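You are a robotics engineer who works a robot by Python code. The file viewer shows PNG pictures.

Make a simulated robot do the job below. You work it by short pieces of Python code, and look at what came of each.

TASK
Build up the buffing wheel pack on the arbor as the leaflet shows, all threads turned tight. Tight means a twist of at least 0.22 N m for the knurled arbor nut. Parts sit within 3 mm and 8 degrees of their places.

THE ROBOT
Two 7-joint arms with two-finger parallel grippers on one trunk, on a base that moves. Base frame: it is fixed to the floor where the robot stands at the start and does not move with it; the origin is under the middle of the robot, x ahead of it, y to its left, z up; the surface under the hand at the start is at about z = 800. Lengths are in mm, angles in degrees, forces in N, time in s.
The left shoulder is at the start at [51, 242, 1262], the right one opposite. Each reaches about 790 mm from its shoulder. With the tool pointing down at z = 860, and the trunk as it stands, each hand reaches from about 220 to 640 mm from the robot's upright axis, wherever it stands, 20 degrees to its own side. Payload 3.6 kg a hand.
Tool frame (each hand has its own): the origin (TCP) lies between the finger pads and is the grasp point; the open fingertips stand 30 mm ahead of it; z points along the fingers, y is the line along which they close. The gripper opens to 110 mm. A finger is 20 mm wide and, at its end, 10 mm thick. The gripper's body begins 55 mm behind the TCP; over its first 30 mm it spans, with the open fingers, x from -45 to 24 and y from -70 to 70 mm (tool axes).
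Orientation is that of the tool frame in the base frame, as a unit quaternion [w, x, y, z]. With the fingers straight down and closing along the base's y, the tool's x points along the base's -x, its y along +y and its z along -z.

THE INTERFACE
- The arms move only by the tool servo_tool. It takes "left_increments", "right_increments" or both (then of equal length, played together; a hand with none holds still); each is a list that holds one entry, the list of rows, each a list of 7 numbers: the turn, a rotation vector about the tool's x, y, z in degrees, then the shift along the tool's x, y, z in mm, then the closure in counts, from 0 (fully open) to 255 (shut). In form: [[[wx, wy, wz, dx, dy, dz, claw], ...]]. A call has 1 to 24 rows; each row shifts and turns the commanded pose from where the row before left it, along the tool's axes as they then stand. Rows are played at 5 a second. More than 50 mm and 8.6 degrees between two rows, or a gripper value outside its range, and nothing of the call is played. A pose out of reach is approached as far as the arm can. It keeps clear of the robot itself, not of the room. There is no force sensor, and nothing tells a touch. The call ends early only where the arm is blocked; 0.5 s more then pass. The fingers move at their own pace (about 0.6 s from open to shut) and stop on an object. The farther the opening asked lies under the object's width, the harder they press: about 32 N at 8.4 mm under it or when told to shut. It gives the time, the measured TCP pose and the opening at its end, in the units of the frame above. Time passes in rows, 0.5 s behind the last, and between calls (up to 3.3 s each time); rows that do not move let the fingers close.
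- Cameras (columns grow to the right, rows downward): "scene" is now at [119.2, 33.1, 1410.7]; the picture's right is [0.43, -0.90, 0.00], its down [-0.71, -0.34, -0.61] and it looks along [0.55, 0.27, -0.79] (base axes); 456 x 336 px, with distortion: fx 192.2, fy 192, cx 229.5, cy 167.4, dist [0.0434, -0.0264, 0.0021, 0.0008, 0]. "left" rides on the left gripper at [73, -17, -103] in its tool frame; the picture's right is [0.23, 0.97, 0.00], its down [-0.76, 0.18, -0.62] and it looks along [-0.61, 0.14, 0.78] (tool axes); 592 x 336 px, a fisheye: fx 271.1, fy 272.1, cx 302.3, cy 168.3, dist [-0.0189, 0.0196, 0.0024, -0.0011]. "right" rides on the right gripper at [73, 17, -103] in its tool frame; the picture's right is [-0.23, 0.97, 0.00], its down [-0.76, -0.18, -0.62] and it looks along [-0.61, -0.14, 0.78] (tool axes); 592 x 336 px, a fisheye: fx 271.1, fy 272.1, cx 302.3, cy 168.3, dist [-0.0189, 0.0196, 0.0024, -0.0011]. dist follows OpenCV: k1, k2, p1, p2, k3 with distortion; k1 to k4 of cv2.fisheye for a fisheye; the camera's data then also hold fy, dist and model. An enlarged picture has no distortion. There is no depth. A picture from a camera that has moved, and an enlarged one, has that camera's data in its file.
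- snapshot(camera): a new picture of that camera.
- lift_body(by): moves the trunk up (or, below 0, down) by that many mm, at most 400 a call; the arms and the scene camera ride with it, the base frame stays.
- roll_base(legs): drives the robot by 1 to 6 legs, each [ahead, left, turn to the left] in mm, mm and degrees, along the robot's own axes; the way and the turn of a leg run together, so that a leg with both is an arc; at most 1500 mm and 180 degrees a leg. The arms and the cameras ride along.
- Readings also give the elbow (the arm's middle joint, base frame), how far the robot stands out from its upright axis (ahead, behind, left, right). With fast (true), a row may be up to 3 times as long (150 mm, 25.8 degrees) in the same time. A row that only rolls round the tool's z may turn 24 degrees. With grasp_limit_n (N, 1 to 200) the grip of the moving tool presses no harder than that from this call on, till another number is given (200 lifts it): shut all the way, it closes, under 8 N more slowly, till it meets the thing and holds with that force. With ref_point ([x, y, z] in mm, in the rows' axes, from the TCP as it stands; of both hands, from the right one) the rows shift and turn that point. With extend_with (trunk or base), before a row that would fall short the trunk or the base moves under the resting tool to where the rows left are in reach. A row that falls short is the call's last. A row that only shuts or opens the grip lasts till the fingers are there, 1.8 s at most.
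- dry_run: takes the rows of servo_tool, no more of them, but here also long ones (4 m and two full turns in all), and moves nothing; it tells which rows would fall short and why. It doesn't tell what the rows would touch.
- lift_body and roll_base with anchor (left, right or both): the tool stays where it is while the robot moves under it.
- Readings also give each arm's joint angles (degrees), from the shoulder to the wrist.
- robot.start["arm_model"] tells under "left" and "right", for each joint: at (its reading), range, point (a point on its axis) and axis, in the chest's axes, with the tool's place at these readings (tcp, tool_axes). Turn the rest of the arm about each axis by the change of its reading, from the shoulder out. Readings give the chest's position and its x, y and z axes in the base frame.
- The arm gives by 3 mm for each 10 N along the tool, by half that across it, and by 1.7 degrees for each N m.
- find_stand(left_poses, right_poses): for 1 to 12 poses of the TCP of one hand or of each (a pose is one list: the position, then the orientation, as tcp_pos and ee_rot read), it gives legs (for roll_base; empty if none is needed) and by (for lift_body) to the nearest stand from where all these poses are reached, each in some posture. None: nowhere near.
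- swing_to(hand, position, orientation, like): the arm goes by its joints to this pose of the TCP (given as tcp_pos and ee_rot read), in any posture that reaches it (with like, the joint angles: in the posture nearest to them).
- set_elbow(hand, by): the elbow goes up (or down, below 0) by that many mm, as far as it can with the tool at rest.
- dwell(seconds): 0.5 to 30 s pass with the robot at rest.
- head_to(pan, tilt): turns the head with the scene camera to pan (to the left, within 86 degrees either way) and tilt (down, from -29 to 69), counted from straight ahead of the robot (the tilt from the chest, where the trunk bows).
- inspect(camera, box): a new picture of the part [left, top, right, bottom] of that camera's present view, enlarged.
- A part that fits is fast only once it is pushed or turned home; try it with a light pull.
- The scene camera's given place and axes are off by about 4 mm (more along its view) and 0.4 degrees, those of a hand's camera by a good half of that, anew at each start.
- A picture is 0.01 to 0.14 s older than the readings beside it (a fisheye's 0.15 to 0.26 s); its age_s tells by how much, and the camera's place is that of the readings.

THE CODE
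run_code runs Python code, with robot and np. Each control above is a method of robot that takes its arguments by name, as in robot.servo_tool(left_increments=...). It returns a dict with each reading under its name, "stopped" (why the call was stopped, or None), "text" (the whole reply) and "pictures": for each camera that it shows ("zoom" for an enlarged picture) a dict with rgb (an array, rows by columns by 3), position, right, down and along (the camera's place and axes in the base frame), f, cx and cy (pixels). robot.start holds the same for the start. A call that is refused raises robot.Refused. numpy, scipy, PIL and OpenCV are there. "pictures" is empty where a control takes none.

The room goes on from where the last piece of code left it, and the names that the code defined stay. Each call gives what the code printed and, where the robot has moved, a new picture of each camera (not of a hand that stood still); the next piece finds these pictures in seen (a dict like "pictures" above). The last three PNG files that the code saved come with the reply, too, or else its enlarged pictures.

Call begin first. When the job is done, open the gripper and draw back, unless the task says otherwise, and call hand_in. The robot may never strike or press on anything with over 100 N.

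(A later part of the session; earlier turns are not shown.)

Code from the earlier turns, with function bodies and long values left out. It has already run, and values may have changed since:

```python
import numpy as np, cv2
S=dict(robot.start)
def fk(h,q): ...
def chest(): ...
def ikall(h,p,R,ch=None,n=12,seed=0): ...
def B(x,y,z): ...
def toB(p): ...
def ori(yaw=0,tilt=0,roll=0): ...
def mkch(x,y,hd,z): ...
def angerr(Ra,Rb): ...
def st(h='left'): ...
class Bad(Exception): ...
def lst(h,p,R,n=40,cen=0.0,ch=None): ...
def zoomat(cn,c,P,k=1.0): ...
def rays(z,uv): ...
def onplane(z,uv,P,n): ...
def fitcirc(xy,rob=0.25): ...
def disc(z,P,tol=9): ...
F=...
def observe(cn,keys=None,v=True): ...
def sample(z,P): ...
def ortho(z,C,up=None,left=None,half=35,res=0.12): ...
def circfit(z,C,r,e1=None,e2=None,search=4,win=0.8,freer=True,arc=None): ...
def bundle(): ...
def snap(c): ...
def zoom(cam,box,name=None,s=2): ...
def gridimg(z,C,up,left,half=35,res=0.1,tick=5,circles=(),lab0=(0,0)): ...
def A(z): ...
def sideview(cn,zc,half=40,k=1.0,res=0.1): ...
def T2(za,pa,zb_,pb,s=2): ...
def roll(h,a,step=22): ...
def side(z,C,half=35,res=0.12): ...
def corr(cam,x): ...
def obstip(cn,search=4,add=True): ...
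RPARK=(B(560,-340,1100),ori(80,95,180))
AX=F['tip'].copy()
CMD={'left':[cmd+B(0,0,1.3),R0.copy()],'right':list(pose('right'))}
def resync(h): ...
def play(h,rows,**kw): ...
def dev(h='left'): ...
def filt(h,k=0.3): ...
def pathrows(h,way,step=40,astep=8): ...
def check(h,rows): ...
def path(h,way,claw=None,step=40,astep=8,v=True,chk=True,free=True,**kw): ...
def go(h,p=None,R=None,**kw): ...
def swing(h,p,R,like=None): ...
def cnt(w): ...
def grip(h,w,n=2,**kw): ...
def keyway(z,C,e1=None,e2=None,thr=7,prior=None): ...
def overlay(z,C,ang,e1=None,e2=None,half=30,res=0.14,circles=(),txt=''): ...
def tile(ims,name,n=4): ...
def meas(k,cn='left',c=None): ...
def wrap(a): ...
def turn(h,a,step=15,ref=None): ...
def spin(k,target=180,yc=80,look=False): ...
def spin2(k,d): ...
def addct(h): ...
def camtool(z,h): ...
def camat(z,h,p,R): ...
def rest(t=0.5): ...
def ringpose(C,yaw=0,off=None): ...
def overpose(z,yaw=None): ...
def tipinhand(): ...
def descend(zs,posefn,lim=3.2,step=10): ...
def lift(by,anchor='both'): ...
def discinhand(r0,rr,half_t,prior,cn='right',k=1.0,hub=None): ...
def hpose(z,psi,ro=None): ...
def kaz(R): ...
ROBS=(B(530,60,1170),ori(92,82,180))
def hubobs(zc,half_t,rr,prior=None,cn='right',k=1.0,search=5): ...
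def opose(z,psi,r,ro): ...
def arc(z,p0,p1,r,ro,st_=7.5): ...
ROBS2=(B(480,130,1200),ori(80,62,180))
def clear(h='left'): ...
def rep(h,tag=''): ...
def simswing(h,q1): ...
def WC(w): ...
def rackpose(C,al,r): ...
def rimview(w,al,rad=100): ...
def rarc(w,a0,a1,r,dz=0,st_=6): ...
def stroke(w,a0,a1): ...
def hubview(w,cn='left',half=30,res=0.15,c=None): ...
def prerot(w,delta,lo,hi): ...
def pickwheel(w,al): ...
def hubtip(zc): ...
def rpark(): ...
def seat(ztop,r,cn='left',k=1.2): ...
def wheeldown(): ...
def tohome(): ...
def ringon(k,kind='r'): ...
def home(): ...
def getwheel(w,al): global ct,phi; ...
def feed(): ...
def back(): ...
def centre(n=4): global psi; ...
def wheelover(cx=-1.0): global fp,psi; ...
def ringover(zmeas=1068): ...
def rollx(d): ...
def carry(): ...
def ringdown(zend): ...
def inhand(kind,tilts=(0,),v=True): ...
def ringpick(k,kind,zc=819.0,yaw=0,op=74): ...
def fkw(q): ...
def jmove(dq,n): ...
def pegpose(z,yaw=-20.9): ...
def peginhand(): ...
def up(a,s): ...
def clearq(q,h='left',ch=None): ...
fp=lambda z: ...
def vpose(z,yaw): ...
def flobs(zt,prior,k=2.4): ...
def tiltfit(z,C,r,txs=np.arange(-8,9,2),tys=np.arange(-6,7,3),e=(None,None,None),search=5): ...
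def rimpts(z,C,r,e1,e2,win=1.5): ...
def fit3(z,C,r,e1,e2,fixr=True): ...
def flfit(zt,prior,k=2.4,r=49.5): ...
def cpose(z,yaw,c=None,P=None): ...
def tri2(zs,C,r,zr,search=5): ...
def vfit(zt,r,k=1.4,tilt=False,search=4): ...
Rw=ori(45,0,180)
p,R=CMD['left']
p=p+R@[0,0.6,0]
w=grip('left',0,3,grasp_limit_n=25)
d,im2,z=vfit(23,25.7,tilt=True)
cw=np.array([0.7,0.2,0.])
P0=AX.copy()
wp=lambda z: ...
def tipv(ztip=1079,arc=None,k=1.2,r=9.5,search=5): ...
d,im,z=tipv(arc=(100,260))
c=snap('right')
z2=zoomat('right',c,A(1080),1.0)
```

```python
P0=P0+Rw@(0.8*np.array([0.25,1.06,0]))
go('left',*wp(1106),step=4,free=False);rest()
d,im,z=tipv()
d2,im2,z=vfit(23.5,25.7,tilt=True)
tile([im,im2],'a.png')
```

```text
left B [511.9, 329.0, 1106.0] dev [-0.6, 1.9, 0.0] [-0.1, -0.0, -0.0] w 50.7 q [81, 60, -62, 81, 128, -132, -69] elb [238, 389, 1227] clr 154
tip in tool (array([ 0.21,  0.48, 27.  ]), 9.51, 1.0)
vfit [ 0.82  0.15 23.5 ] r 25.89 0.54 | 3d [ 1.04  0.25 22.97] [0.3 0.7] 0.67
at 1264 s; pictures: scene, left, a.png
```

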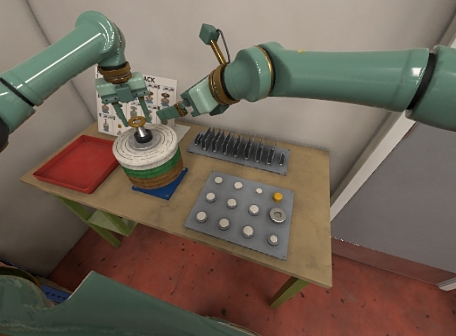

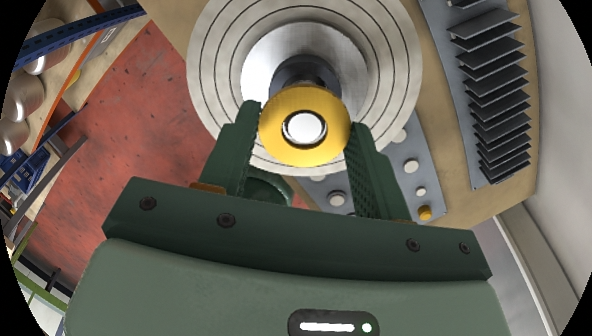

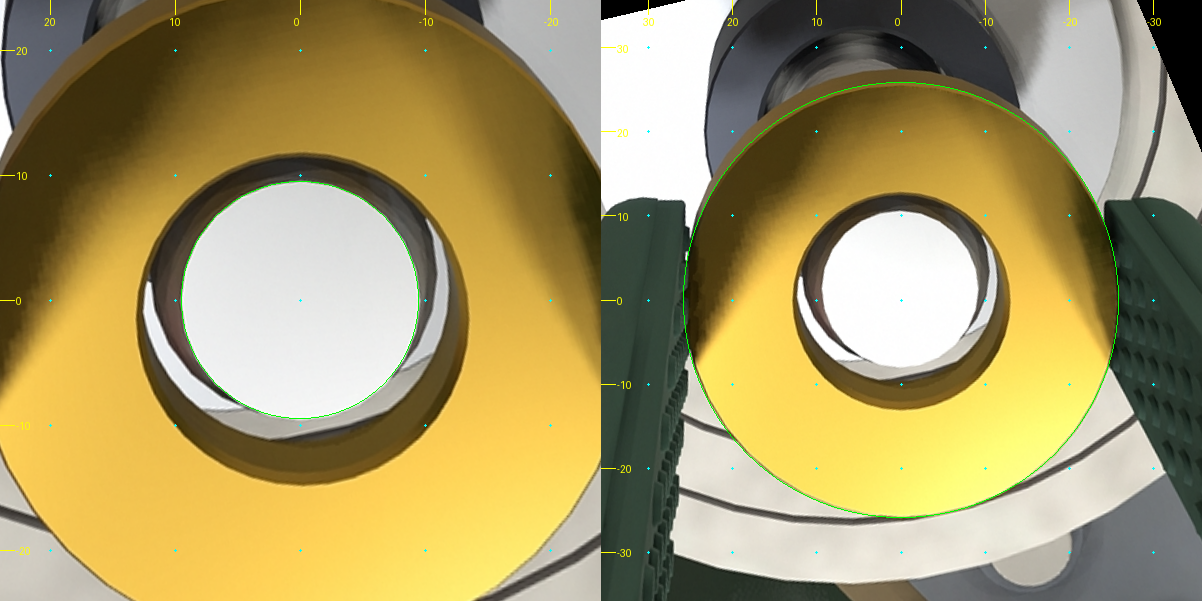

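```python
ok=descend([1101,1096,1088,1080,1072,1066],wp,lim=3.0,step=4);rest()
d2,im2,z=vfit(23.5,25.7,tilt=True)
c=snap('right');z2=zoomat('right',c,A(1040),1.0)
tile([im2,z2['rgb']],'a.png');print(ok)
```

```text
1101 [-0.6, 1.1, -0.3] [-0.0, 0.1, -0.0] [80, 59, -62, 81, 127, -131, -69]
1096 [0.3, 2.2, -1.2] [0.0, 0.0, -0.1] [80, 60, -62, 81, 126, -130, -70]
1088 [-0.3, 2.1, -1.3] [0.0, 0.0, -0.1] [78, 59, -61, 81, 125, -128, -71]
1080 [-0.4, 1.8, -0.9] [0.0, 0.0, -0.1] [77, 59, -61, 81, 124, -127, -72]
1072 [-0.7, 1.7, -0.8] [0.0, 0.0, -0.1] [76, 60, -60, 81, 123, -126, -73]
1066 [-0.9, 1.5, -0.8] [0.0, 0.0, -0.1] [75, 60, -60, 81, 122, -125, -74]
vfit [ 0.61  0.11 23.5 ] r 25.71 0.58 | 3d [ 0.76  0.07 23.28] [-0.2 -0.1] 0.62
True
at 1269 s; pictures: scene, left, a.png
```

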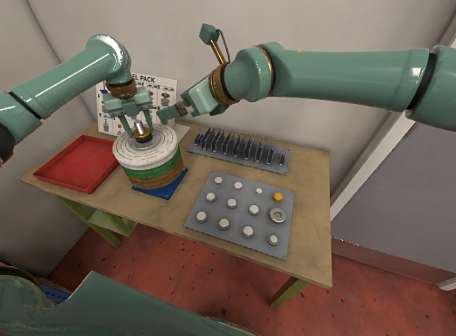

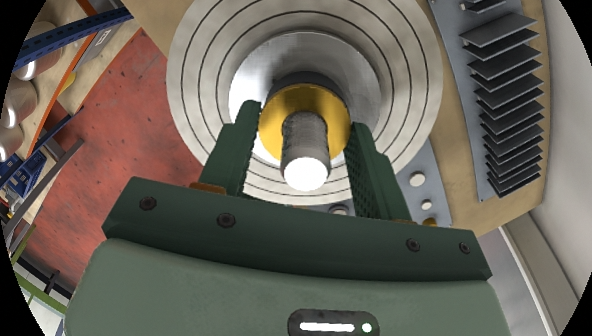

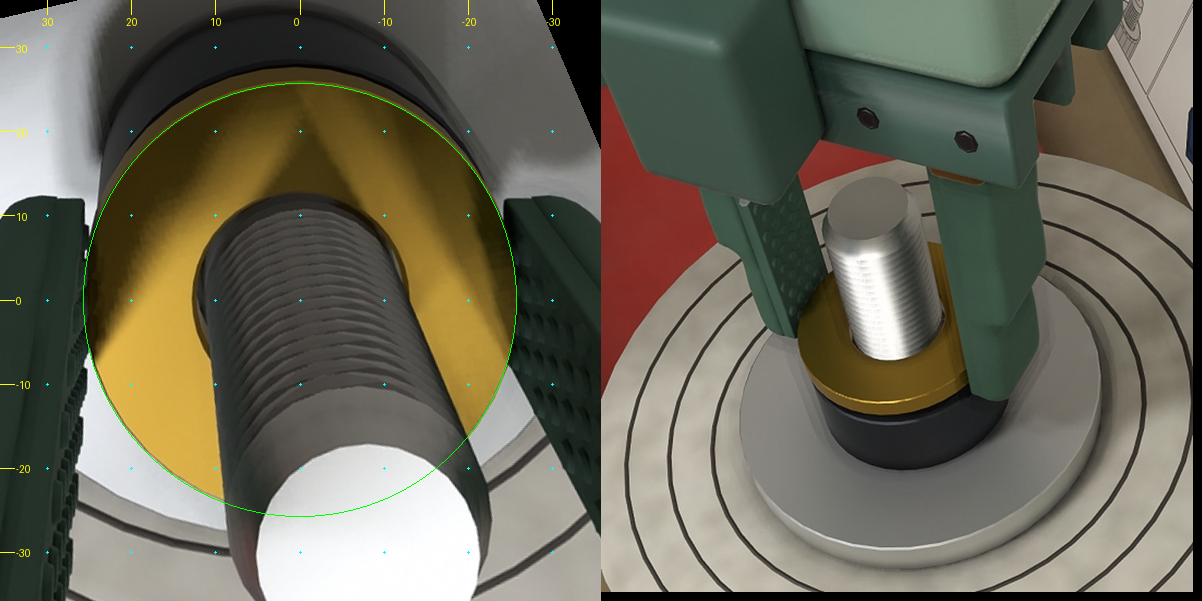

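```python
go('left',*wp(1064.5),free=False,v=False)
grip('left',74,3,grasp_limit_n=200)
go('left',*wp(1085),step=10,v=False);rest()
c=snap('left');za=zoomat('left',c,A(1058),1.0)
d=circfit(za,A(1040),25.8,search=4,win=1.0)
s=seat(1040,25.8)
dd=A(1055)-c['position'];dd[2]=0;dd/=np.linalg.norm(dd)
go('left',*wp(1145),step=20);rest()
c=snap('right');z2=zoomat('right',c,A(1050),0.6)
tile([za['rgb'],s,z2['rgb']],'a.png')
```

```text
seat: off [-1.11  0.1   0.  ] r 25.78 0.63 implied dz 0.9
 left B [514.3, 327.7, 1144.7] dev [1.7, 0.6, -0.3] [0.0, 0.0, -0.1] w 73.7 q [88, 59, -65, 79, 135, -138, -64] elb [243, 386, 1249] clr 187
at 1274 s; pictures: scene, left, a.png
```

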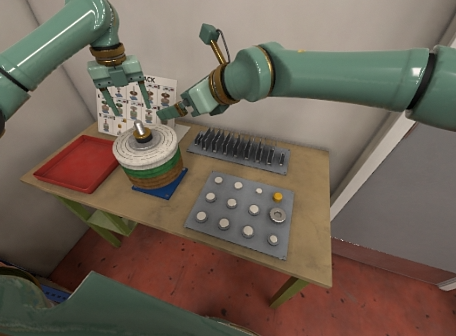

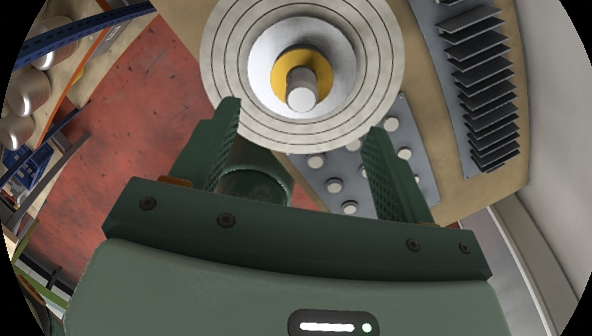

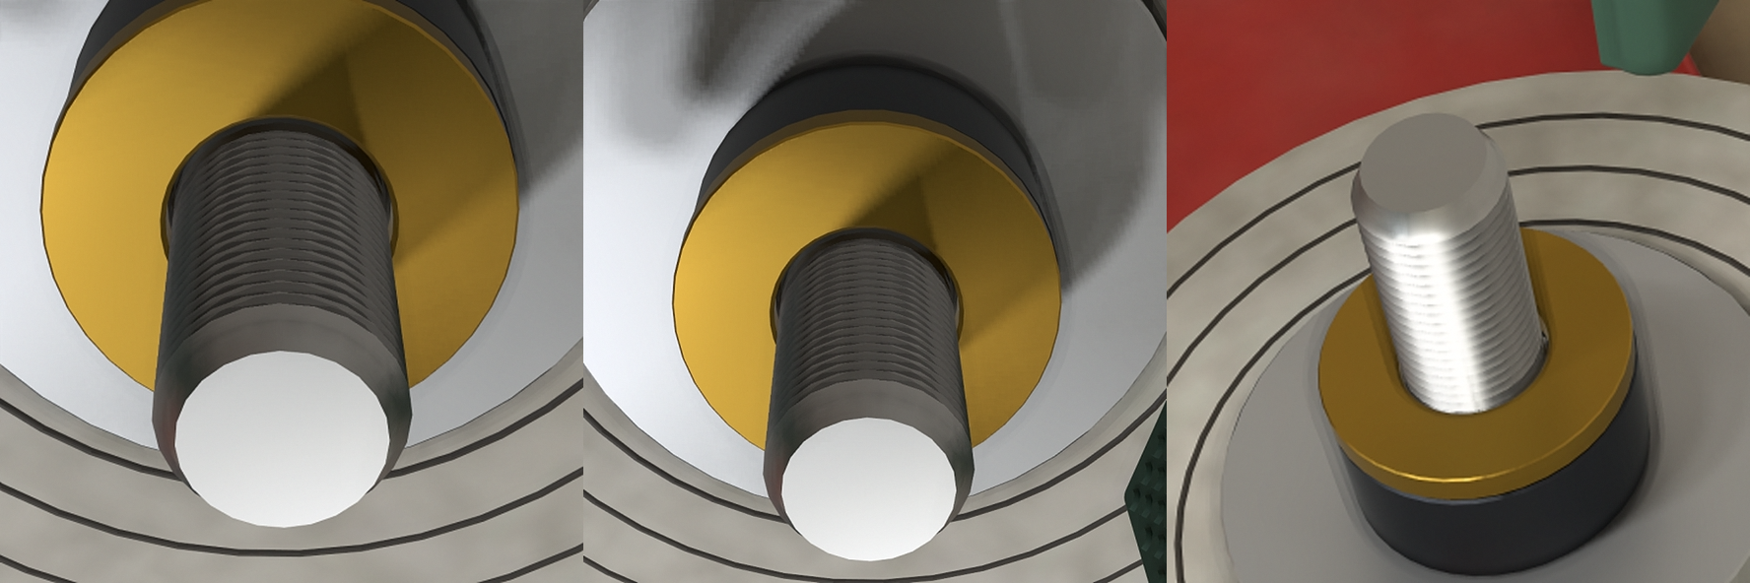

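```python
rpark()
F['nut']=B(483.3,-145,829)
Rn=ori(90,0,180)
path('left',[(B(515,200,1150),Rw),(B(490,20,1130),Rw),(B(480,-110,1020),Rw),(B(483,-145,930),Rw)],step=35,claw=cnt(76))
q=S['left_joint angles']
if q[1]>85 or q[5]>0: raise Bad('branch')
go('left',F['nut']+[0,0,45],Rw,step=15);rest()
d,im,z=vfit(45,24.0,tilt=True)
tile([im,z['rgb']],'a.png')
```

```text
left B [484.5, -146.0, 925.7] dev [1.5, -1.0, -4.3] [-0.1, -0.0, -0.0] w 75.7 q [71, 1, -81, 69, 99, -108, -34] elb [346, 110, 1135] clr 157
 left B [483.9, -144.0, 873.5] dev [0.6, 1.0, -0.5] [0.0, 0.0, -0.0] w 75.7 q [66, -1, -82, 63, 92, -100, -41] elb [334, 99, 1111] clr 158
vfit [ 0.38  0.42 45.  ] r 23.68 1.0 | 3d [-0.59  0.66 46.93] [-0.  -0.1] 1.0
at 1285 s; pictures: scene, right, left, a.png
```

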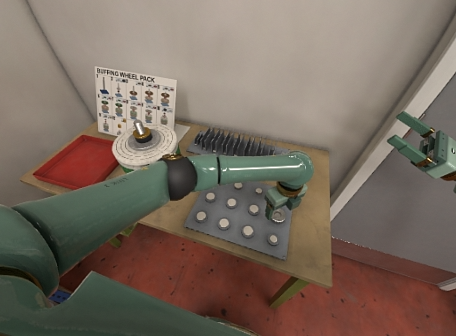

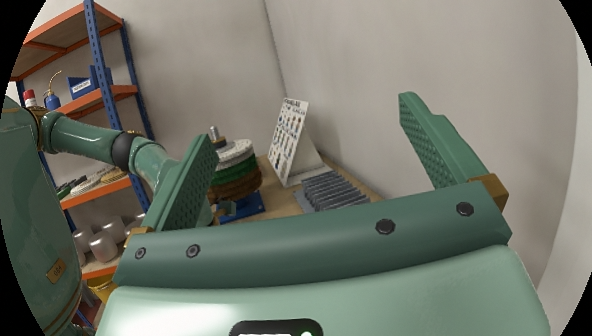

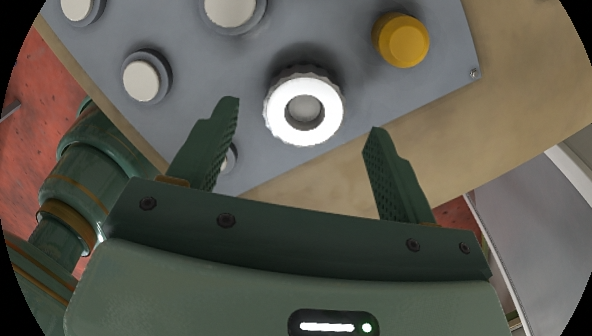

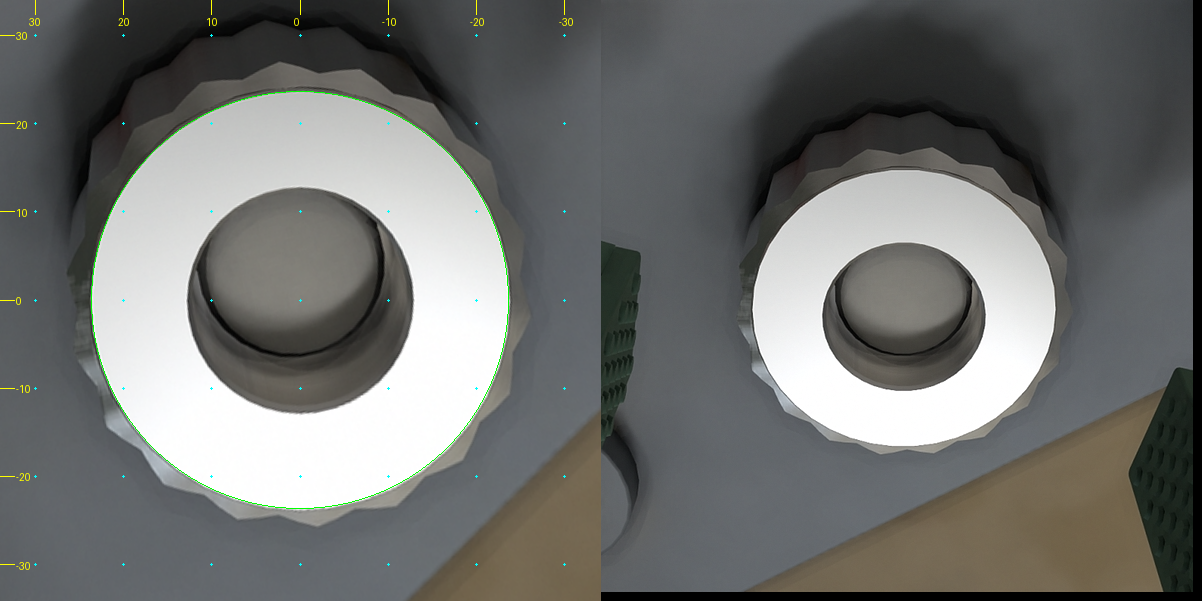

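```python
p,R=CMD['left'];p=p+R@[0,0.4,0];p[2]=842
go('left',p,R,step=8,free=False);rest()
d,im,z=vfit(14,23.7,tilt=True,k=1.5)
w=grip('left',0,3,grasp_limit_n=200);print('width',w,dev())
go('left',p+[0,0,16],R,step=4,free=False);go('left',p+[0,0,80],R,step=20);rest()
d,im2,z=vfit(14,23.7,tilt=True,k=1.5)
tile([im,im2],'a.png')
```

```text
left B [483.0, -144.0, 843.6] dev [-0.8, 0.9, 1.6] [-0.0, 0.1, -0.1] w 75.7 q [63, -3, -83, 57, 88, -96, -45] elb [322, 90, 1100] clr 167
vfit [ 1.02  0.99 14.  ] r 23.64 1.0 | 3d [ 0.83  1.03 14.28] [ 0.  -0.1] 1.0
width 53.0 (array([-0.17,  1.31,  1.3 ]), array([ 0.08,  0.14, -0.07]))
 left B [484.0, -141.9, 858.3] dev [0.3, 3.1, 0.3] [0.1, 0.1, -0.1] w 53.0 q [65, -2, -82, 60, 90, -99, -43] elb [328, 96, 1104] clr 160
 left B [483.6, -144.9, 923.1] dev [-0.2, 0.1, 1.1] [0.1, 0.1, -0.1] w 53.0 q [70, 1, -81, 69, 99, -108, -34] elb [345, 108, 1133] clr 157
vfit [ 0.39 -0.1  14.  ] r 23.71 1.0 | 3d [ 0.41 -0.12 13.96] [ 0.  -0.3] 1.0
at 1291 s; pictures: scene, left, a.png
```

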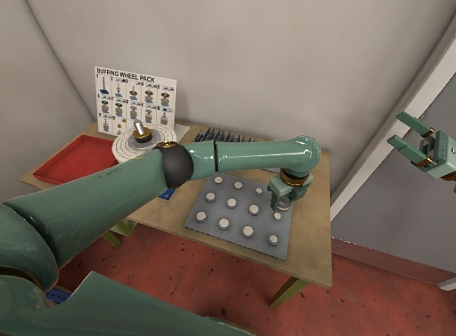

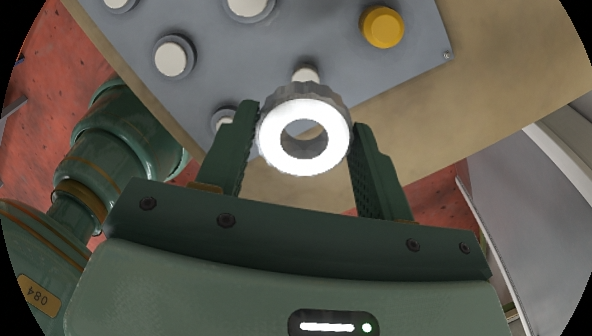

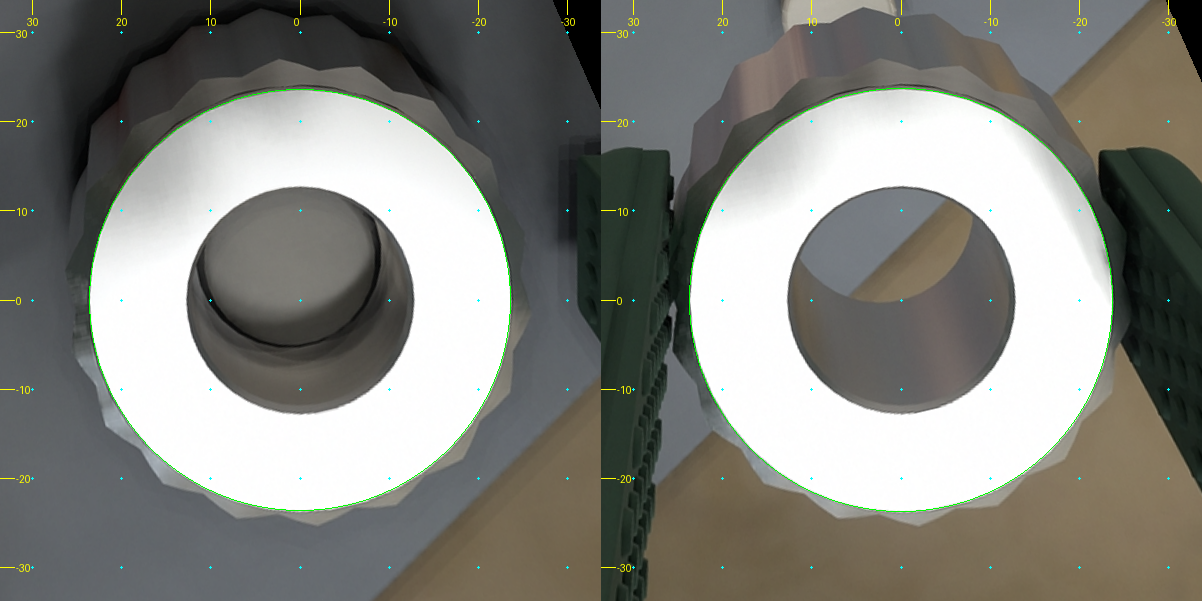

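```python
cn=np.array([0.4,-0.1,0.])
path('left',[(B(485,-110,1040),Rw),(B(495,20,1145),Rw),(B(515,200,1150),Rw),(A(1145),Rw)],step=35)
q=S['left_joint angles']
if q[1]>85 or q[5]>0: raise Bad('branch')
path('right',[RPARK,ROBS,ROBS2],v=False)
P0=AX.copy()
npose=lambda z,y:cpose(z,y,c=cn)
go('left',*npose(1128,45),step=12)
turn('left',215,step=20);rep('left');print([S[k] for k in S if 'left joints allow' in k])
filt('left',0.3)
go('left',*npose(1116,260),step=5,free=False);rest()
d,im,z=tipv(arc=(120,240))
c=snap('right');z2=zoomat('right',c,A(1080),1.0)
tile([im,z2['rgb']],'a.png')
```

```text
left B [511.2, 331.8, 1144.9] dev [-1.3, 3.9, -0.1] [0.1, 0.1, -0.1] w 53.0 q [88, 59, -65, 79, 136, -139, -64] elb [242, 387, 1248] clr 188
 left B [510.9, 329.3, 1128.0] dev [-1.3, 1.7, 0.0] [0.1, 0.1, -0.1] w 53.0 q [84, 59, -63, 80, 132, -135, -66] elb [239, 388, 1238] clr 173
 left B [511.3, 327.2, 1128.4] dev [-0.6, -0.8, 0.4] [-0.1, 0.1, -0.0] w 53.0 q [110, 61, -101, 80, 134, -114, 136] elb [226, 390, 1300] clr 186
[[340.0, -40.0]]
 left B [512.6, 328.4, 1117.2] dev [0.2, 0.0, 1.2] [-0.1, -0.2, 0.1] w 53.0 q [108, 62, -100, 81, 132, -112, 135] elb [227, 393, 1295] clr 175
tip in tool (array([-0.  , -0.05, 37.84]), 9.5, 0.77)
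at 1305 s; pictures: scene, right, left, a.png
```

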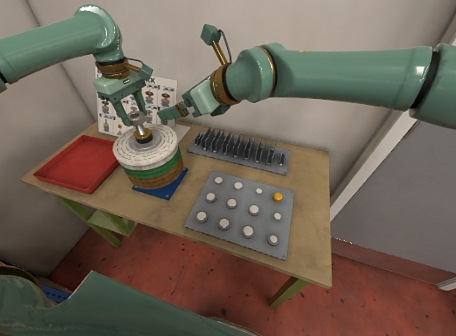

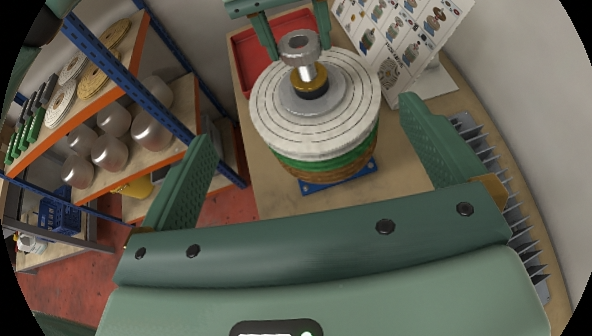

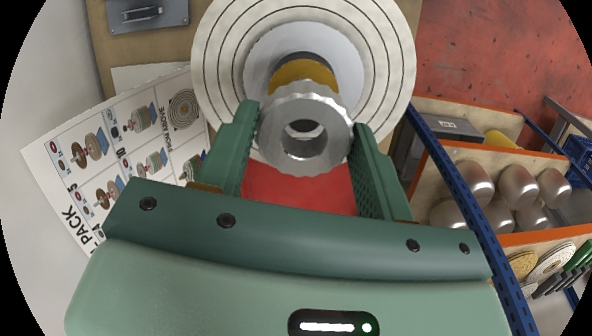

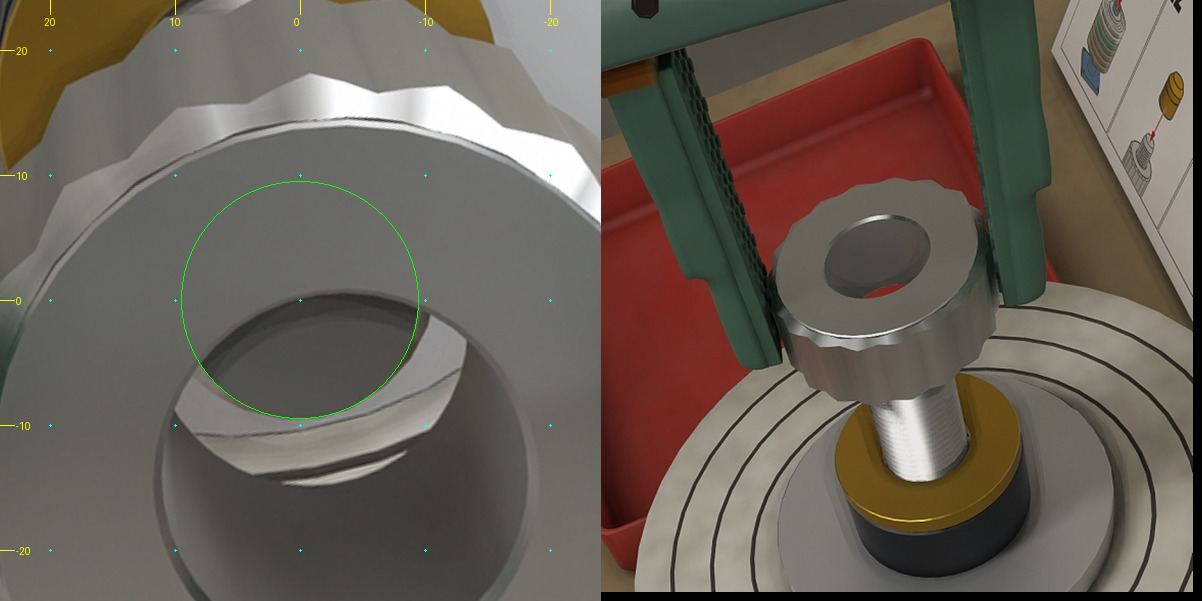

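```python
def tipz(z0,k=1.0,arc=None):
    """tool z of the tip face, assuming it lies on the nut's axis"""
    c=camtool(snap('left'),'left');C0=np.array([cn[0],cn[1],z0]);e1=np.array([1.,0,0]);e2=np.array([0,-1.,0])
    z=camtool(zoomat('left',c,C0,k),'left')
    if arc is None: arc=(125,235) if z0>22 else ((100,260) if z0>15 else (0,360))
    d=circfit(z,C0,9.5,e1,e2,search=3,win=0.7,arc=arc,freer=False)
    if d is None: return None,None,z
    o=z['position'];v=d[0]-o;t=(cn[0]-o[0])/v[0];P=o+t*v
    return P,d,z
ims=[]
for zc in (1113,1111,1109,1107,1105):
    go('left',*npose(zc,260),step=2,free=False,v=False,chk=False);rest()
    P,d,z=tipz(zc-1079.)
    print(zc,dev()[0].round(1),dev()[1].round(1),P is not None and (P.round(2),round(d[2],2)))
    ims.append(overlay(z,d[0] if d else np.array([0,0,zc-1079.]),None,np.array([1.,0,0]),np.array([0,-1.,0]),half=24,res=0.12,circles=[9.5]))
    if dev()[0][2]>3: break
tile(ims,'a.png',3)
```

```text
1113 [ 0.2 -1.2  0.6] [-0.1 -0.2  0.1] (array([ 0.4 , -0.34, 33.17]), 0.75)
1111 [-1.4 -0.7 -0.8] [-0.1 -0.2  0.1] (array([ 0.4 , -0.23, 28.15]), 0.53)
1109 [-1.6 -0.9  0.9] [-0.1 -0.2  0.1] (array([ 0.4 , -0.4 , 28.44]), 0.64)
1107 [1.3 1.3 0.4] [-0.1 -0.2  0.1] (array([ 0.4 ,  0.02, 28.2 ]), 1.0)
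1105 [-0.8 -1.3  0.4] [-0.1 -0.2  0.1] (array([ 0.4 , -0.59, 24.75]), 1.0)
at 1310 s; pictures: scene, left, a.png
```

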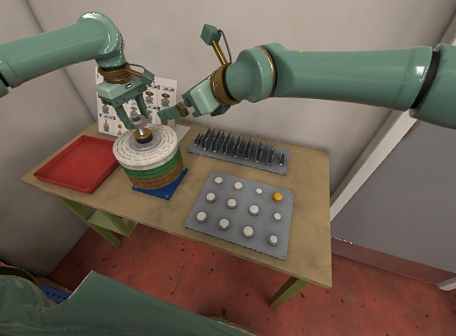

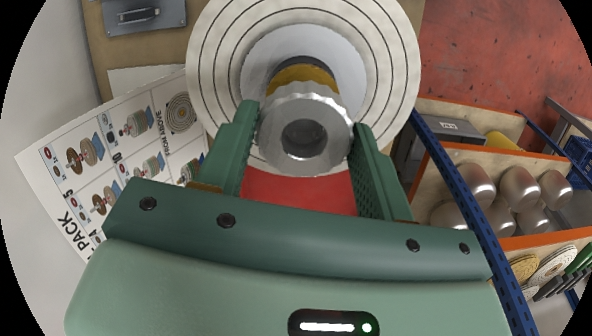

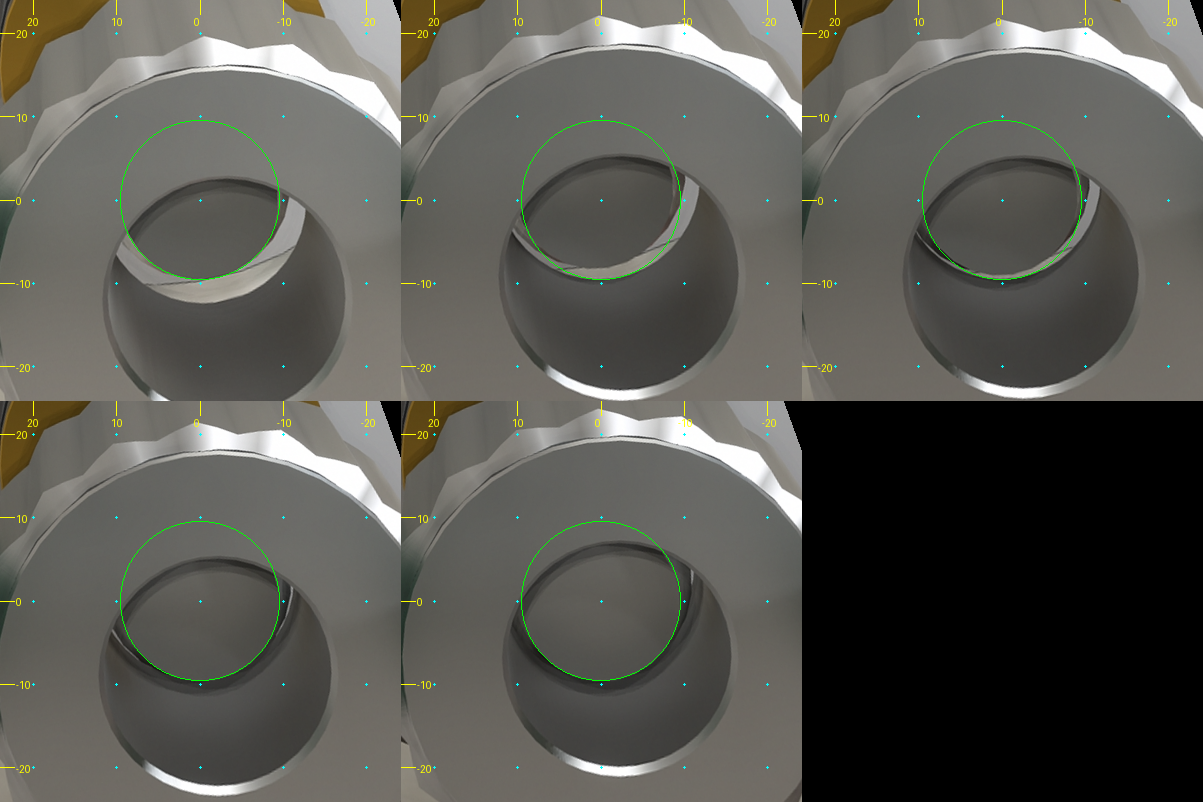

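```python
def ndown(zs,yaw,lim=2.6):
    ims=[]
    for zc in zs:
        go('left',*npose(zc,yaw),step=2,free=False,v=False,chk=False);rest()
        P,d,z=tipz(zc-1079.+0.6*dev()[0][2])
        print(zc,dev()[0].round(1),dev()[1].round(1),P is not None and (P.round(2),round(d[2],2),'lag',round(P[2]-(zc-1079),1)))
        ims.append(overlay(z,d[0] if d else np.array([0,0,zc-1079.]),None,np.array([1.,0,0]),np.array([0,-1.,0]),half=24,res=0.12,circles=[9.5]))
        if dev()[0][2]>lim: break
    return ims
tile(ndown((1103,1101,1098.5,1096,1093.5,1091),260),'a.png',3)
```

```text
1103 [-0.8 -0.6  1.7] [-0.1 -0.2  0.1] (array([ 0.4 , -0.61, 24.02]), 1.0, 'lag', np.float64(0.0))
1101 [-1.2 -0.8  2.2] [-0.1 -0.2  0.1] (array([ 0.4 , -0.66, 22.24]), 1.0, 'lag', np.float64(0.2))
1098.5 [-0.3  0.3  0. ] [-0.1 -0.2  0.1] (array([ 0.4 , -0.63, 19.74]), 0.96, 'lag', np.float64(0.2))
1096 [-1.4 -1.7  1. ] [-0.1 -0.2  0.1] (array([ 0.4 , -0.55, 16.17]), 1.0, 'lag', np.float64(-0.8))
1093.5 [-1.2 -0.1  1.1] [-0.1 -0.2  0.1] (array([ 0.4 , -0.66, 14.32]), 1.0, 'lag', np.float64(-0.2))
1091 [-1.1  0.5  0.7] [-0.1 -0.2  0.1] (array([ 0.4 , -0.79, 11.94]), 0.61, 'lag', np.float64(-0.1))
at 1316 s; pictures: scene, left, a.png
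```

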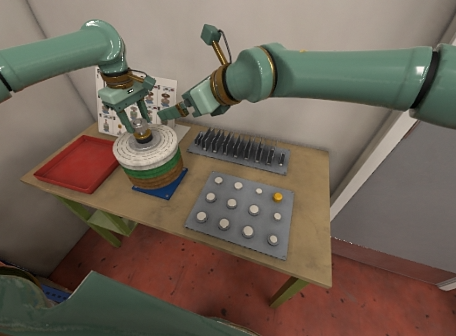

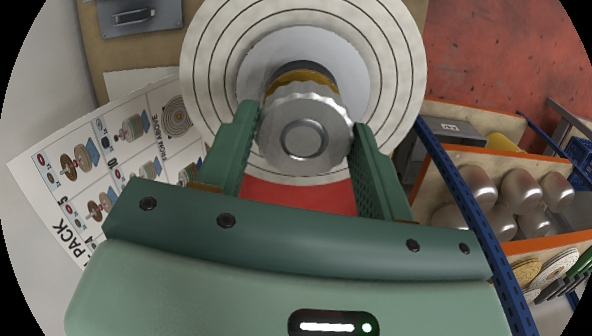

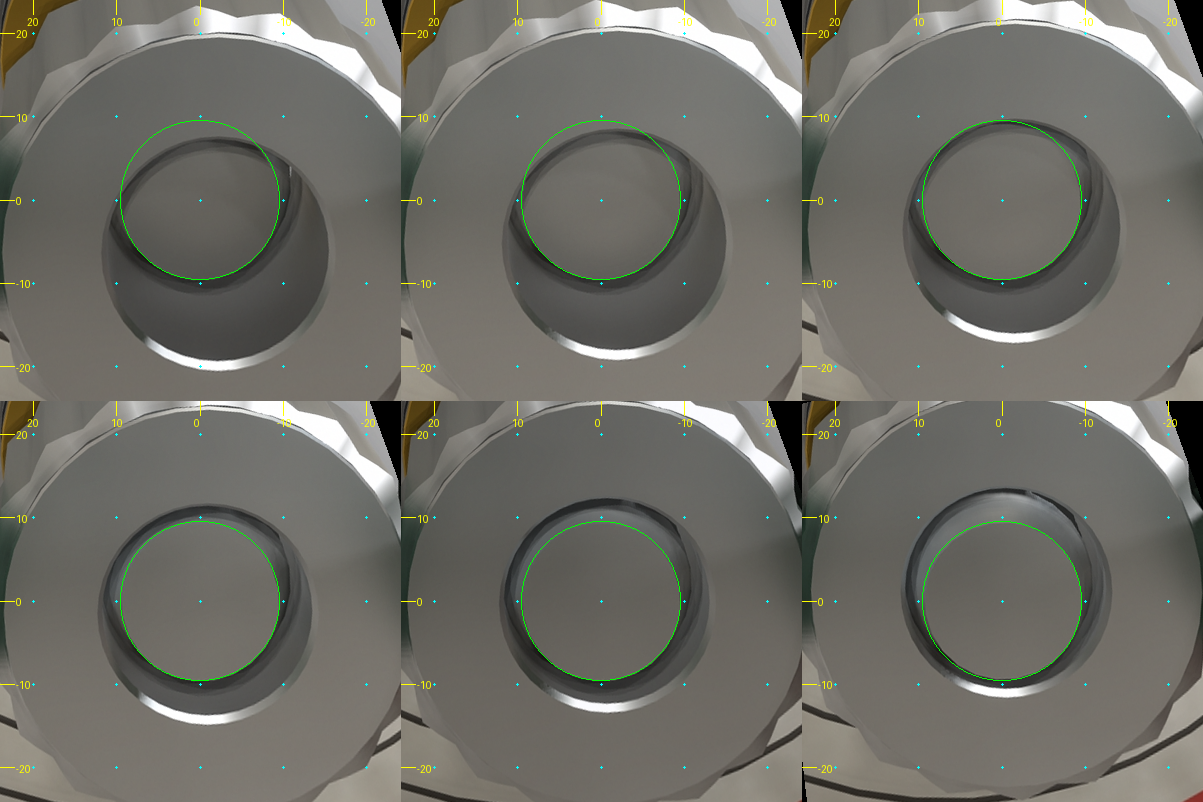

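```python
P0=P0+CMD['left'][1]@np.array([0,-0.4,0])
def ndown(zs,yaw,lim=1.5):
    ims=[]
    for zc in zs:
        go('left',*npose(zc,yaw),step=2,free=False,v=False,chk=False);rest()
        P,d,z=tipz(zc-1079.+0.6*dev()[0][2])
        lag=P[2]-(zc-1079)
        print(zc,dev()[0].round(1),dev()[1].round(1),P.round(2),round(d[2],2),'lag',round(lag,1))
        ims.append(overlay(z,d[0],None,np.array([1.,0,0]),np.array([0,-1.,0]),half=24,res=0.12,circles=[9.5]))
        if lag>lim or dev()[0][2]>3.5: break
    return ims
tile(ndown((1088.5,1086,1083.5,1081,1079,1077),260),'a.png',3)
```

```text
1088.5 [-0.5 -1.5  1.2] [-0.1 -0.2  0.1] [ 0.4  -0.08  9.49] 0.62 lag -0.0
1086 [ 0.1 -1.1  1.6] [-0.1 -0.2  0.1] [0.4  0.41 7.35] 0.91 lag 0.3
1083.5 [-0.7 -1.6  1.5] [-0.1 -0.2  0.1] [ 0.4  -0.05  5.54] 0.54 lag 1.0
1081 [-2.6 -1.   2.3] [-0.1 -0.2  0.1] [ 0.4  -0.27  3.26] 0.56 lag 1.3
1079 [-2.6 -1.   4.3] [-0.1 -0.2  0.1] [ 0.4  -0.38  3.23] 0.5 lag 3.2
at 1322 s; pictures: scene, left, a.png
```

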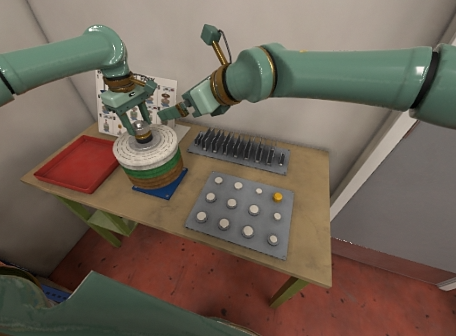

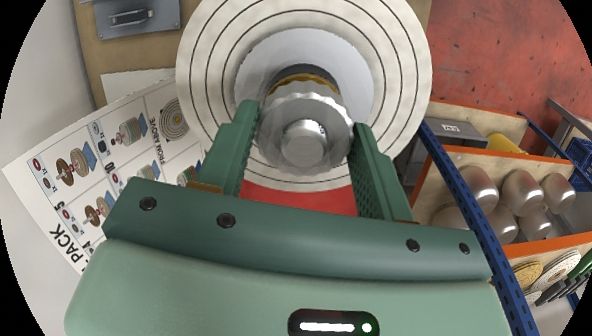

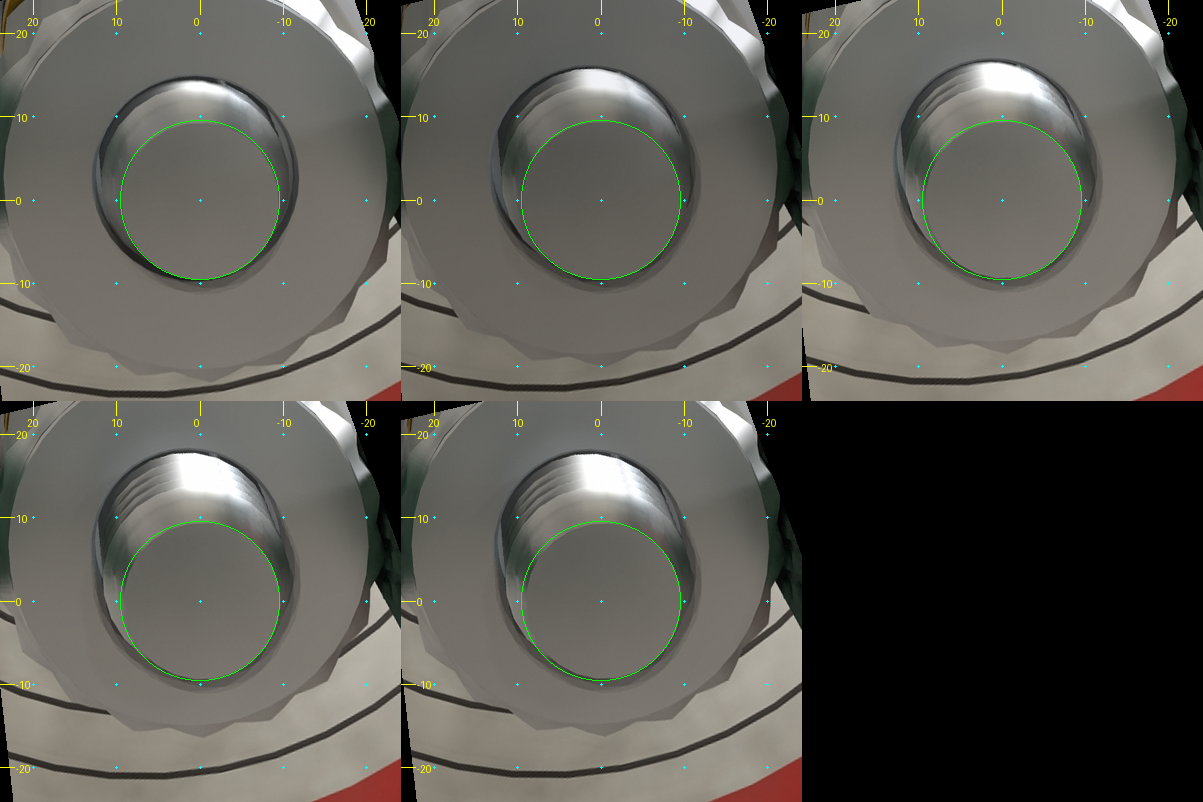

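```python
P0=P0+B(-0.8,-0.4,0)
NY=[260.];NZ=[1080.]
def nturn(dy,dz=0,astep=8,v=True):
    n=max(1,int(np.ceil(abs(dy)/astep)));y0,z0=NY[0],NZ[0]
    way=[npose(z0+dz*(i+1)/n,y0+dy*(i+1)/n) for i in range(n)]
    path('left',way,step=5,astep=8.3,free=False,v=False,chk=False);NY[0]+=dy;NZ[0]+=dz;rest()
    P,d,z=tipz(NZ[0]-1079.+0.6*dev()[0][2]+0.5,arc=(0,360))
    if v: print('yaw',round(NY[0],1),'z',round(NZ[0],1),dev()[0].round(1),dev()[1].round(2),'tip',P.round(2),round(d[2],2),'lag',round(P[2]-(NZ[0]-1079),1),'w',S['left_width'],'j7',round(S['left_joint angles'][6]))
    return P,overlay(z,d[0],None,np.array([1.,0,0]),np.array([0,-1.,0]),half=30,res=0.15,circles=[9.5])
ims=[]
for i in range(4):
    P,im=nturn(-30 if i<2 else -45);ims.append(im)
    if abs(dev()[1][2])>0.8: break
tile(ims,'a.png',4)
```

```text
yaw 230.0 z 1080.0 [-2.1 -0.5  3.1] [-0.18 -0.18  0.17] tip [ 0.4  -0.23  3.18] 0.58 lag 2.2 w 53.1 j7 104
yaw 200.0 z 1080.0 [-2.3 -0.2  2.9] [-0.12  0.11  0.19] tip [ 0.4  -0.2   3.01] 0.52 lag 2.0 w 53.1 j7 75
yaw 155.0 z 1080.0 [-0.7  1.2  3.4] [-0.18  0.18  0.09] tip [ 0.4  -0.09  2.79] 0.78 lag 1.8 w 53.1 j7 32
yaw 110.0 z 1080.0 [-0.3  1.7  3.1] [-0.01  0.16  0.21] tip [ 0.4  -0.14  2.44] 0.83 lag 1.4 w 53.1 j7 -11
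at 1329 s; pictures: scene, left, a.png
```

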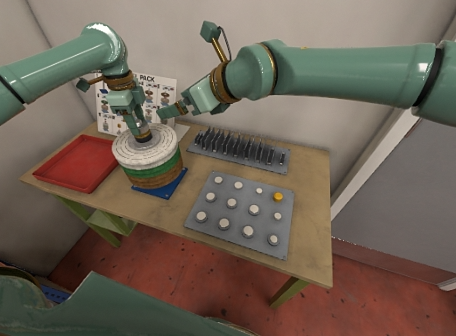

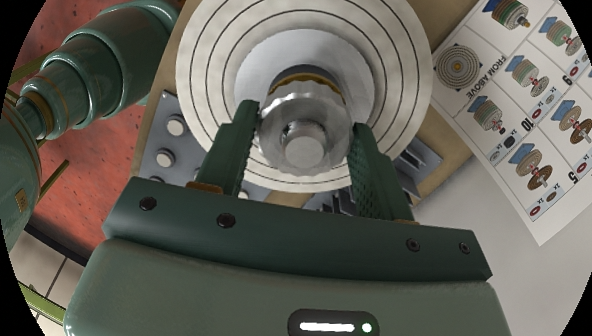

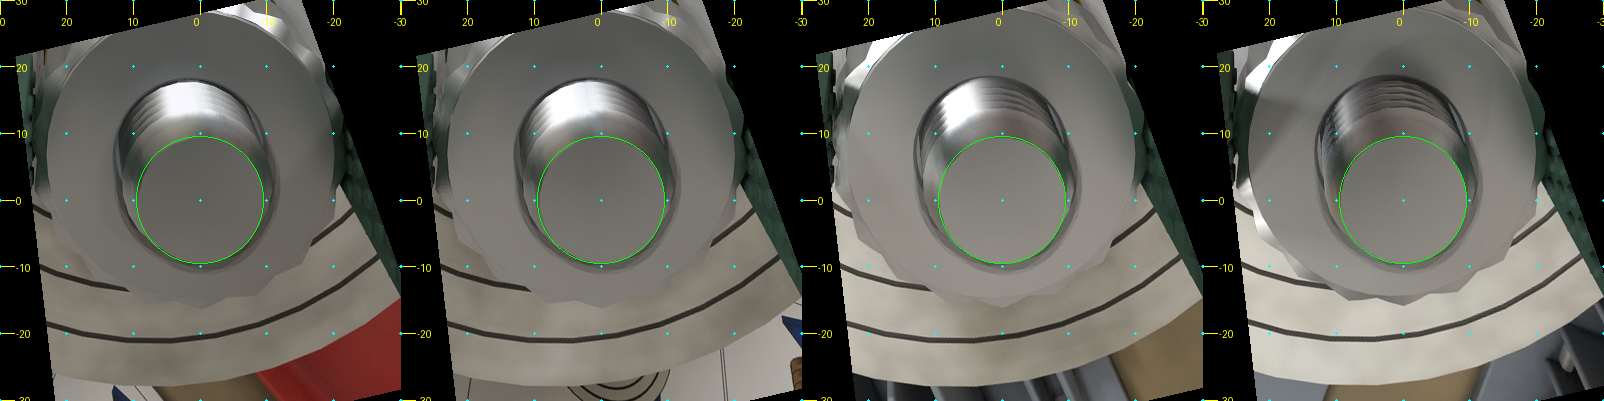

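```python
ims=[]
for i in range(3):
    P,im=nturn(-43,-0.2);ims.append(im)
    if abs(dev()[1][2])>0.8: break
P,im=nturn(0,5.0);ims.append(im)
P,im=nturn(0,-3.0)
c=snap('right');z2=zoomat('right',c,A(1050),0.7)
tile(ims+[z2['rgb']],'a.png',3)
```

```text
yaw 67.0 z 1079.8 [0.2 1.7 3.1] [0.21 0.1  0.4 ] tip [ 0.4  -0.15  2.19] 0.77 lag 1.4 w 53.1 j7 -52
yaw 24.0 z 1079.6 [1.3 1.5 2.6] [ 0.36 -0.2   0.07] tip [ 0.4  -0.11  2.14] 0.9 lag 1.5 w 53.1 j7 -93
yaw -19.0 z 1079.4 [1.3 1.  2.5] [ 0.01 -0.36  0.19] tip [ 0.4  -0.11  1.86] 0.67 lag 1.5 w 53.1 j7 -135
yaw -19.0 z 1084.4 [ 1.4  1.  -2.4] [ 0.08 -0.14  0.19] tip [ 0.4  -0.14  1.93] 0.72 lag -3.5 w 53.1 j7 -134
yaw -19.0 z 1081.4 [1.4 1.  0.5] [ 0.08 -0.14  0.19] tip [ 0.4  -0.12  1.79] 0.77 lag -0.6 w 53.1 j7 -134
at 1337 s; pictures: scene, left, a.png
```

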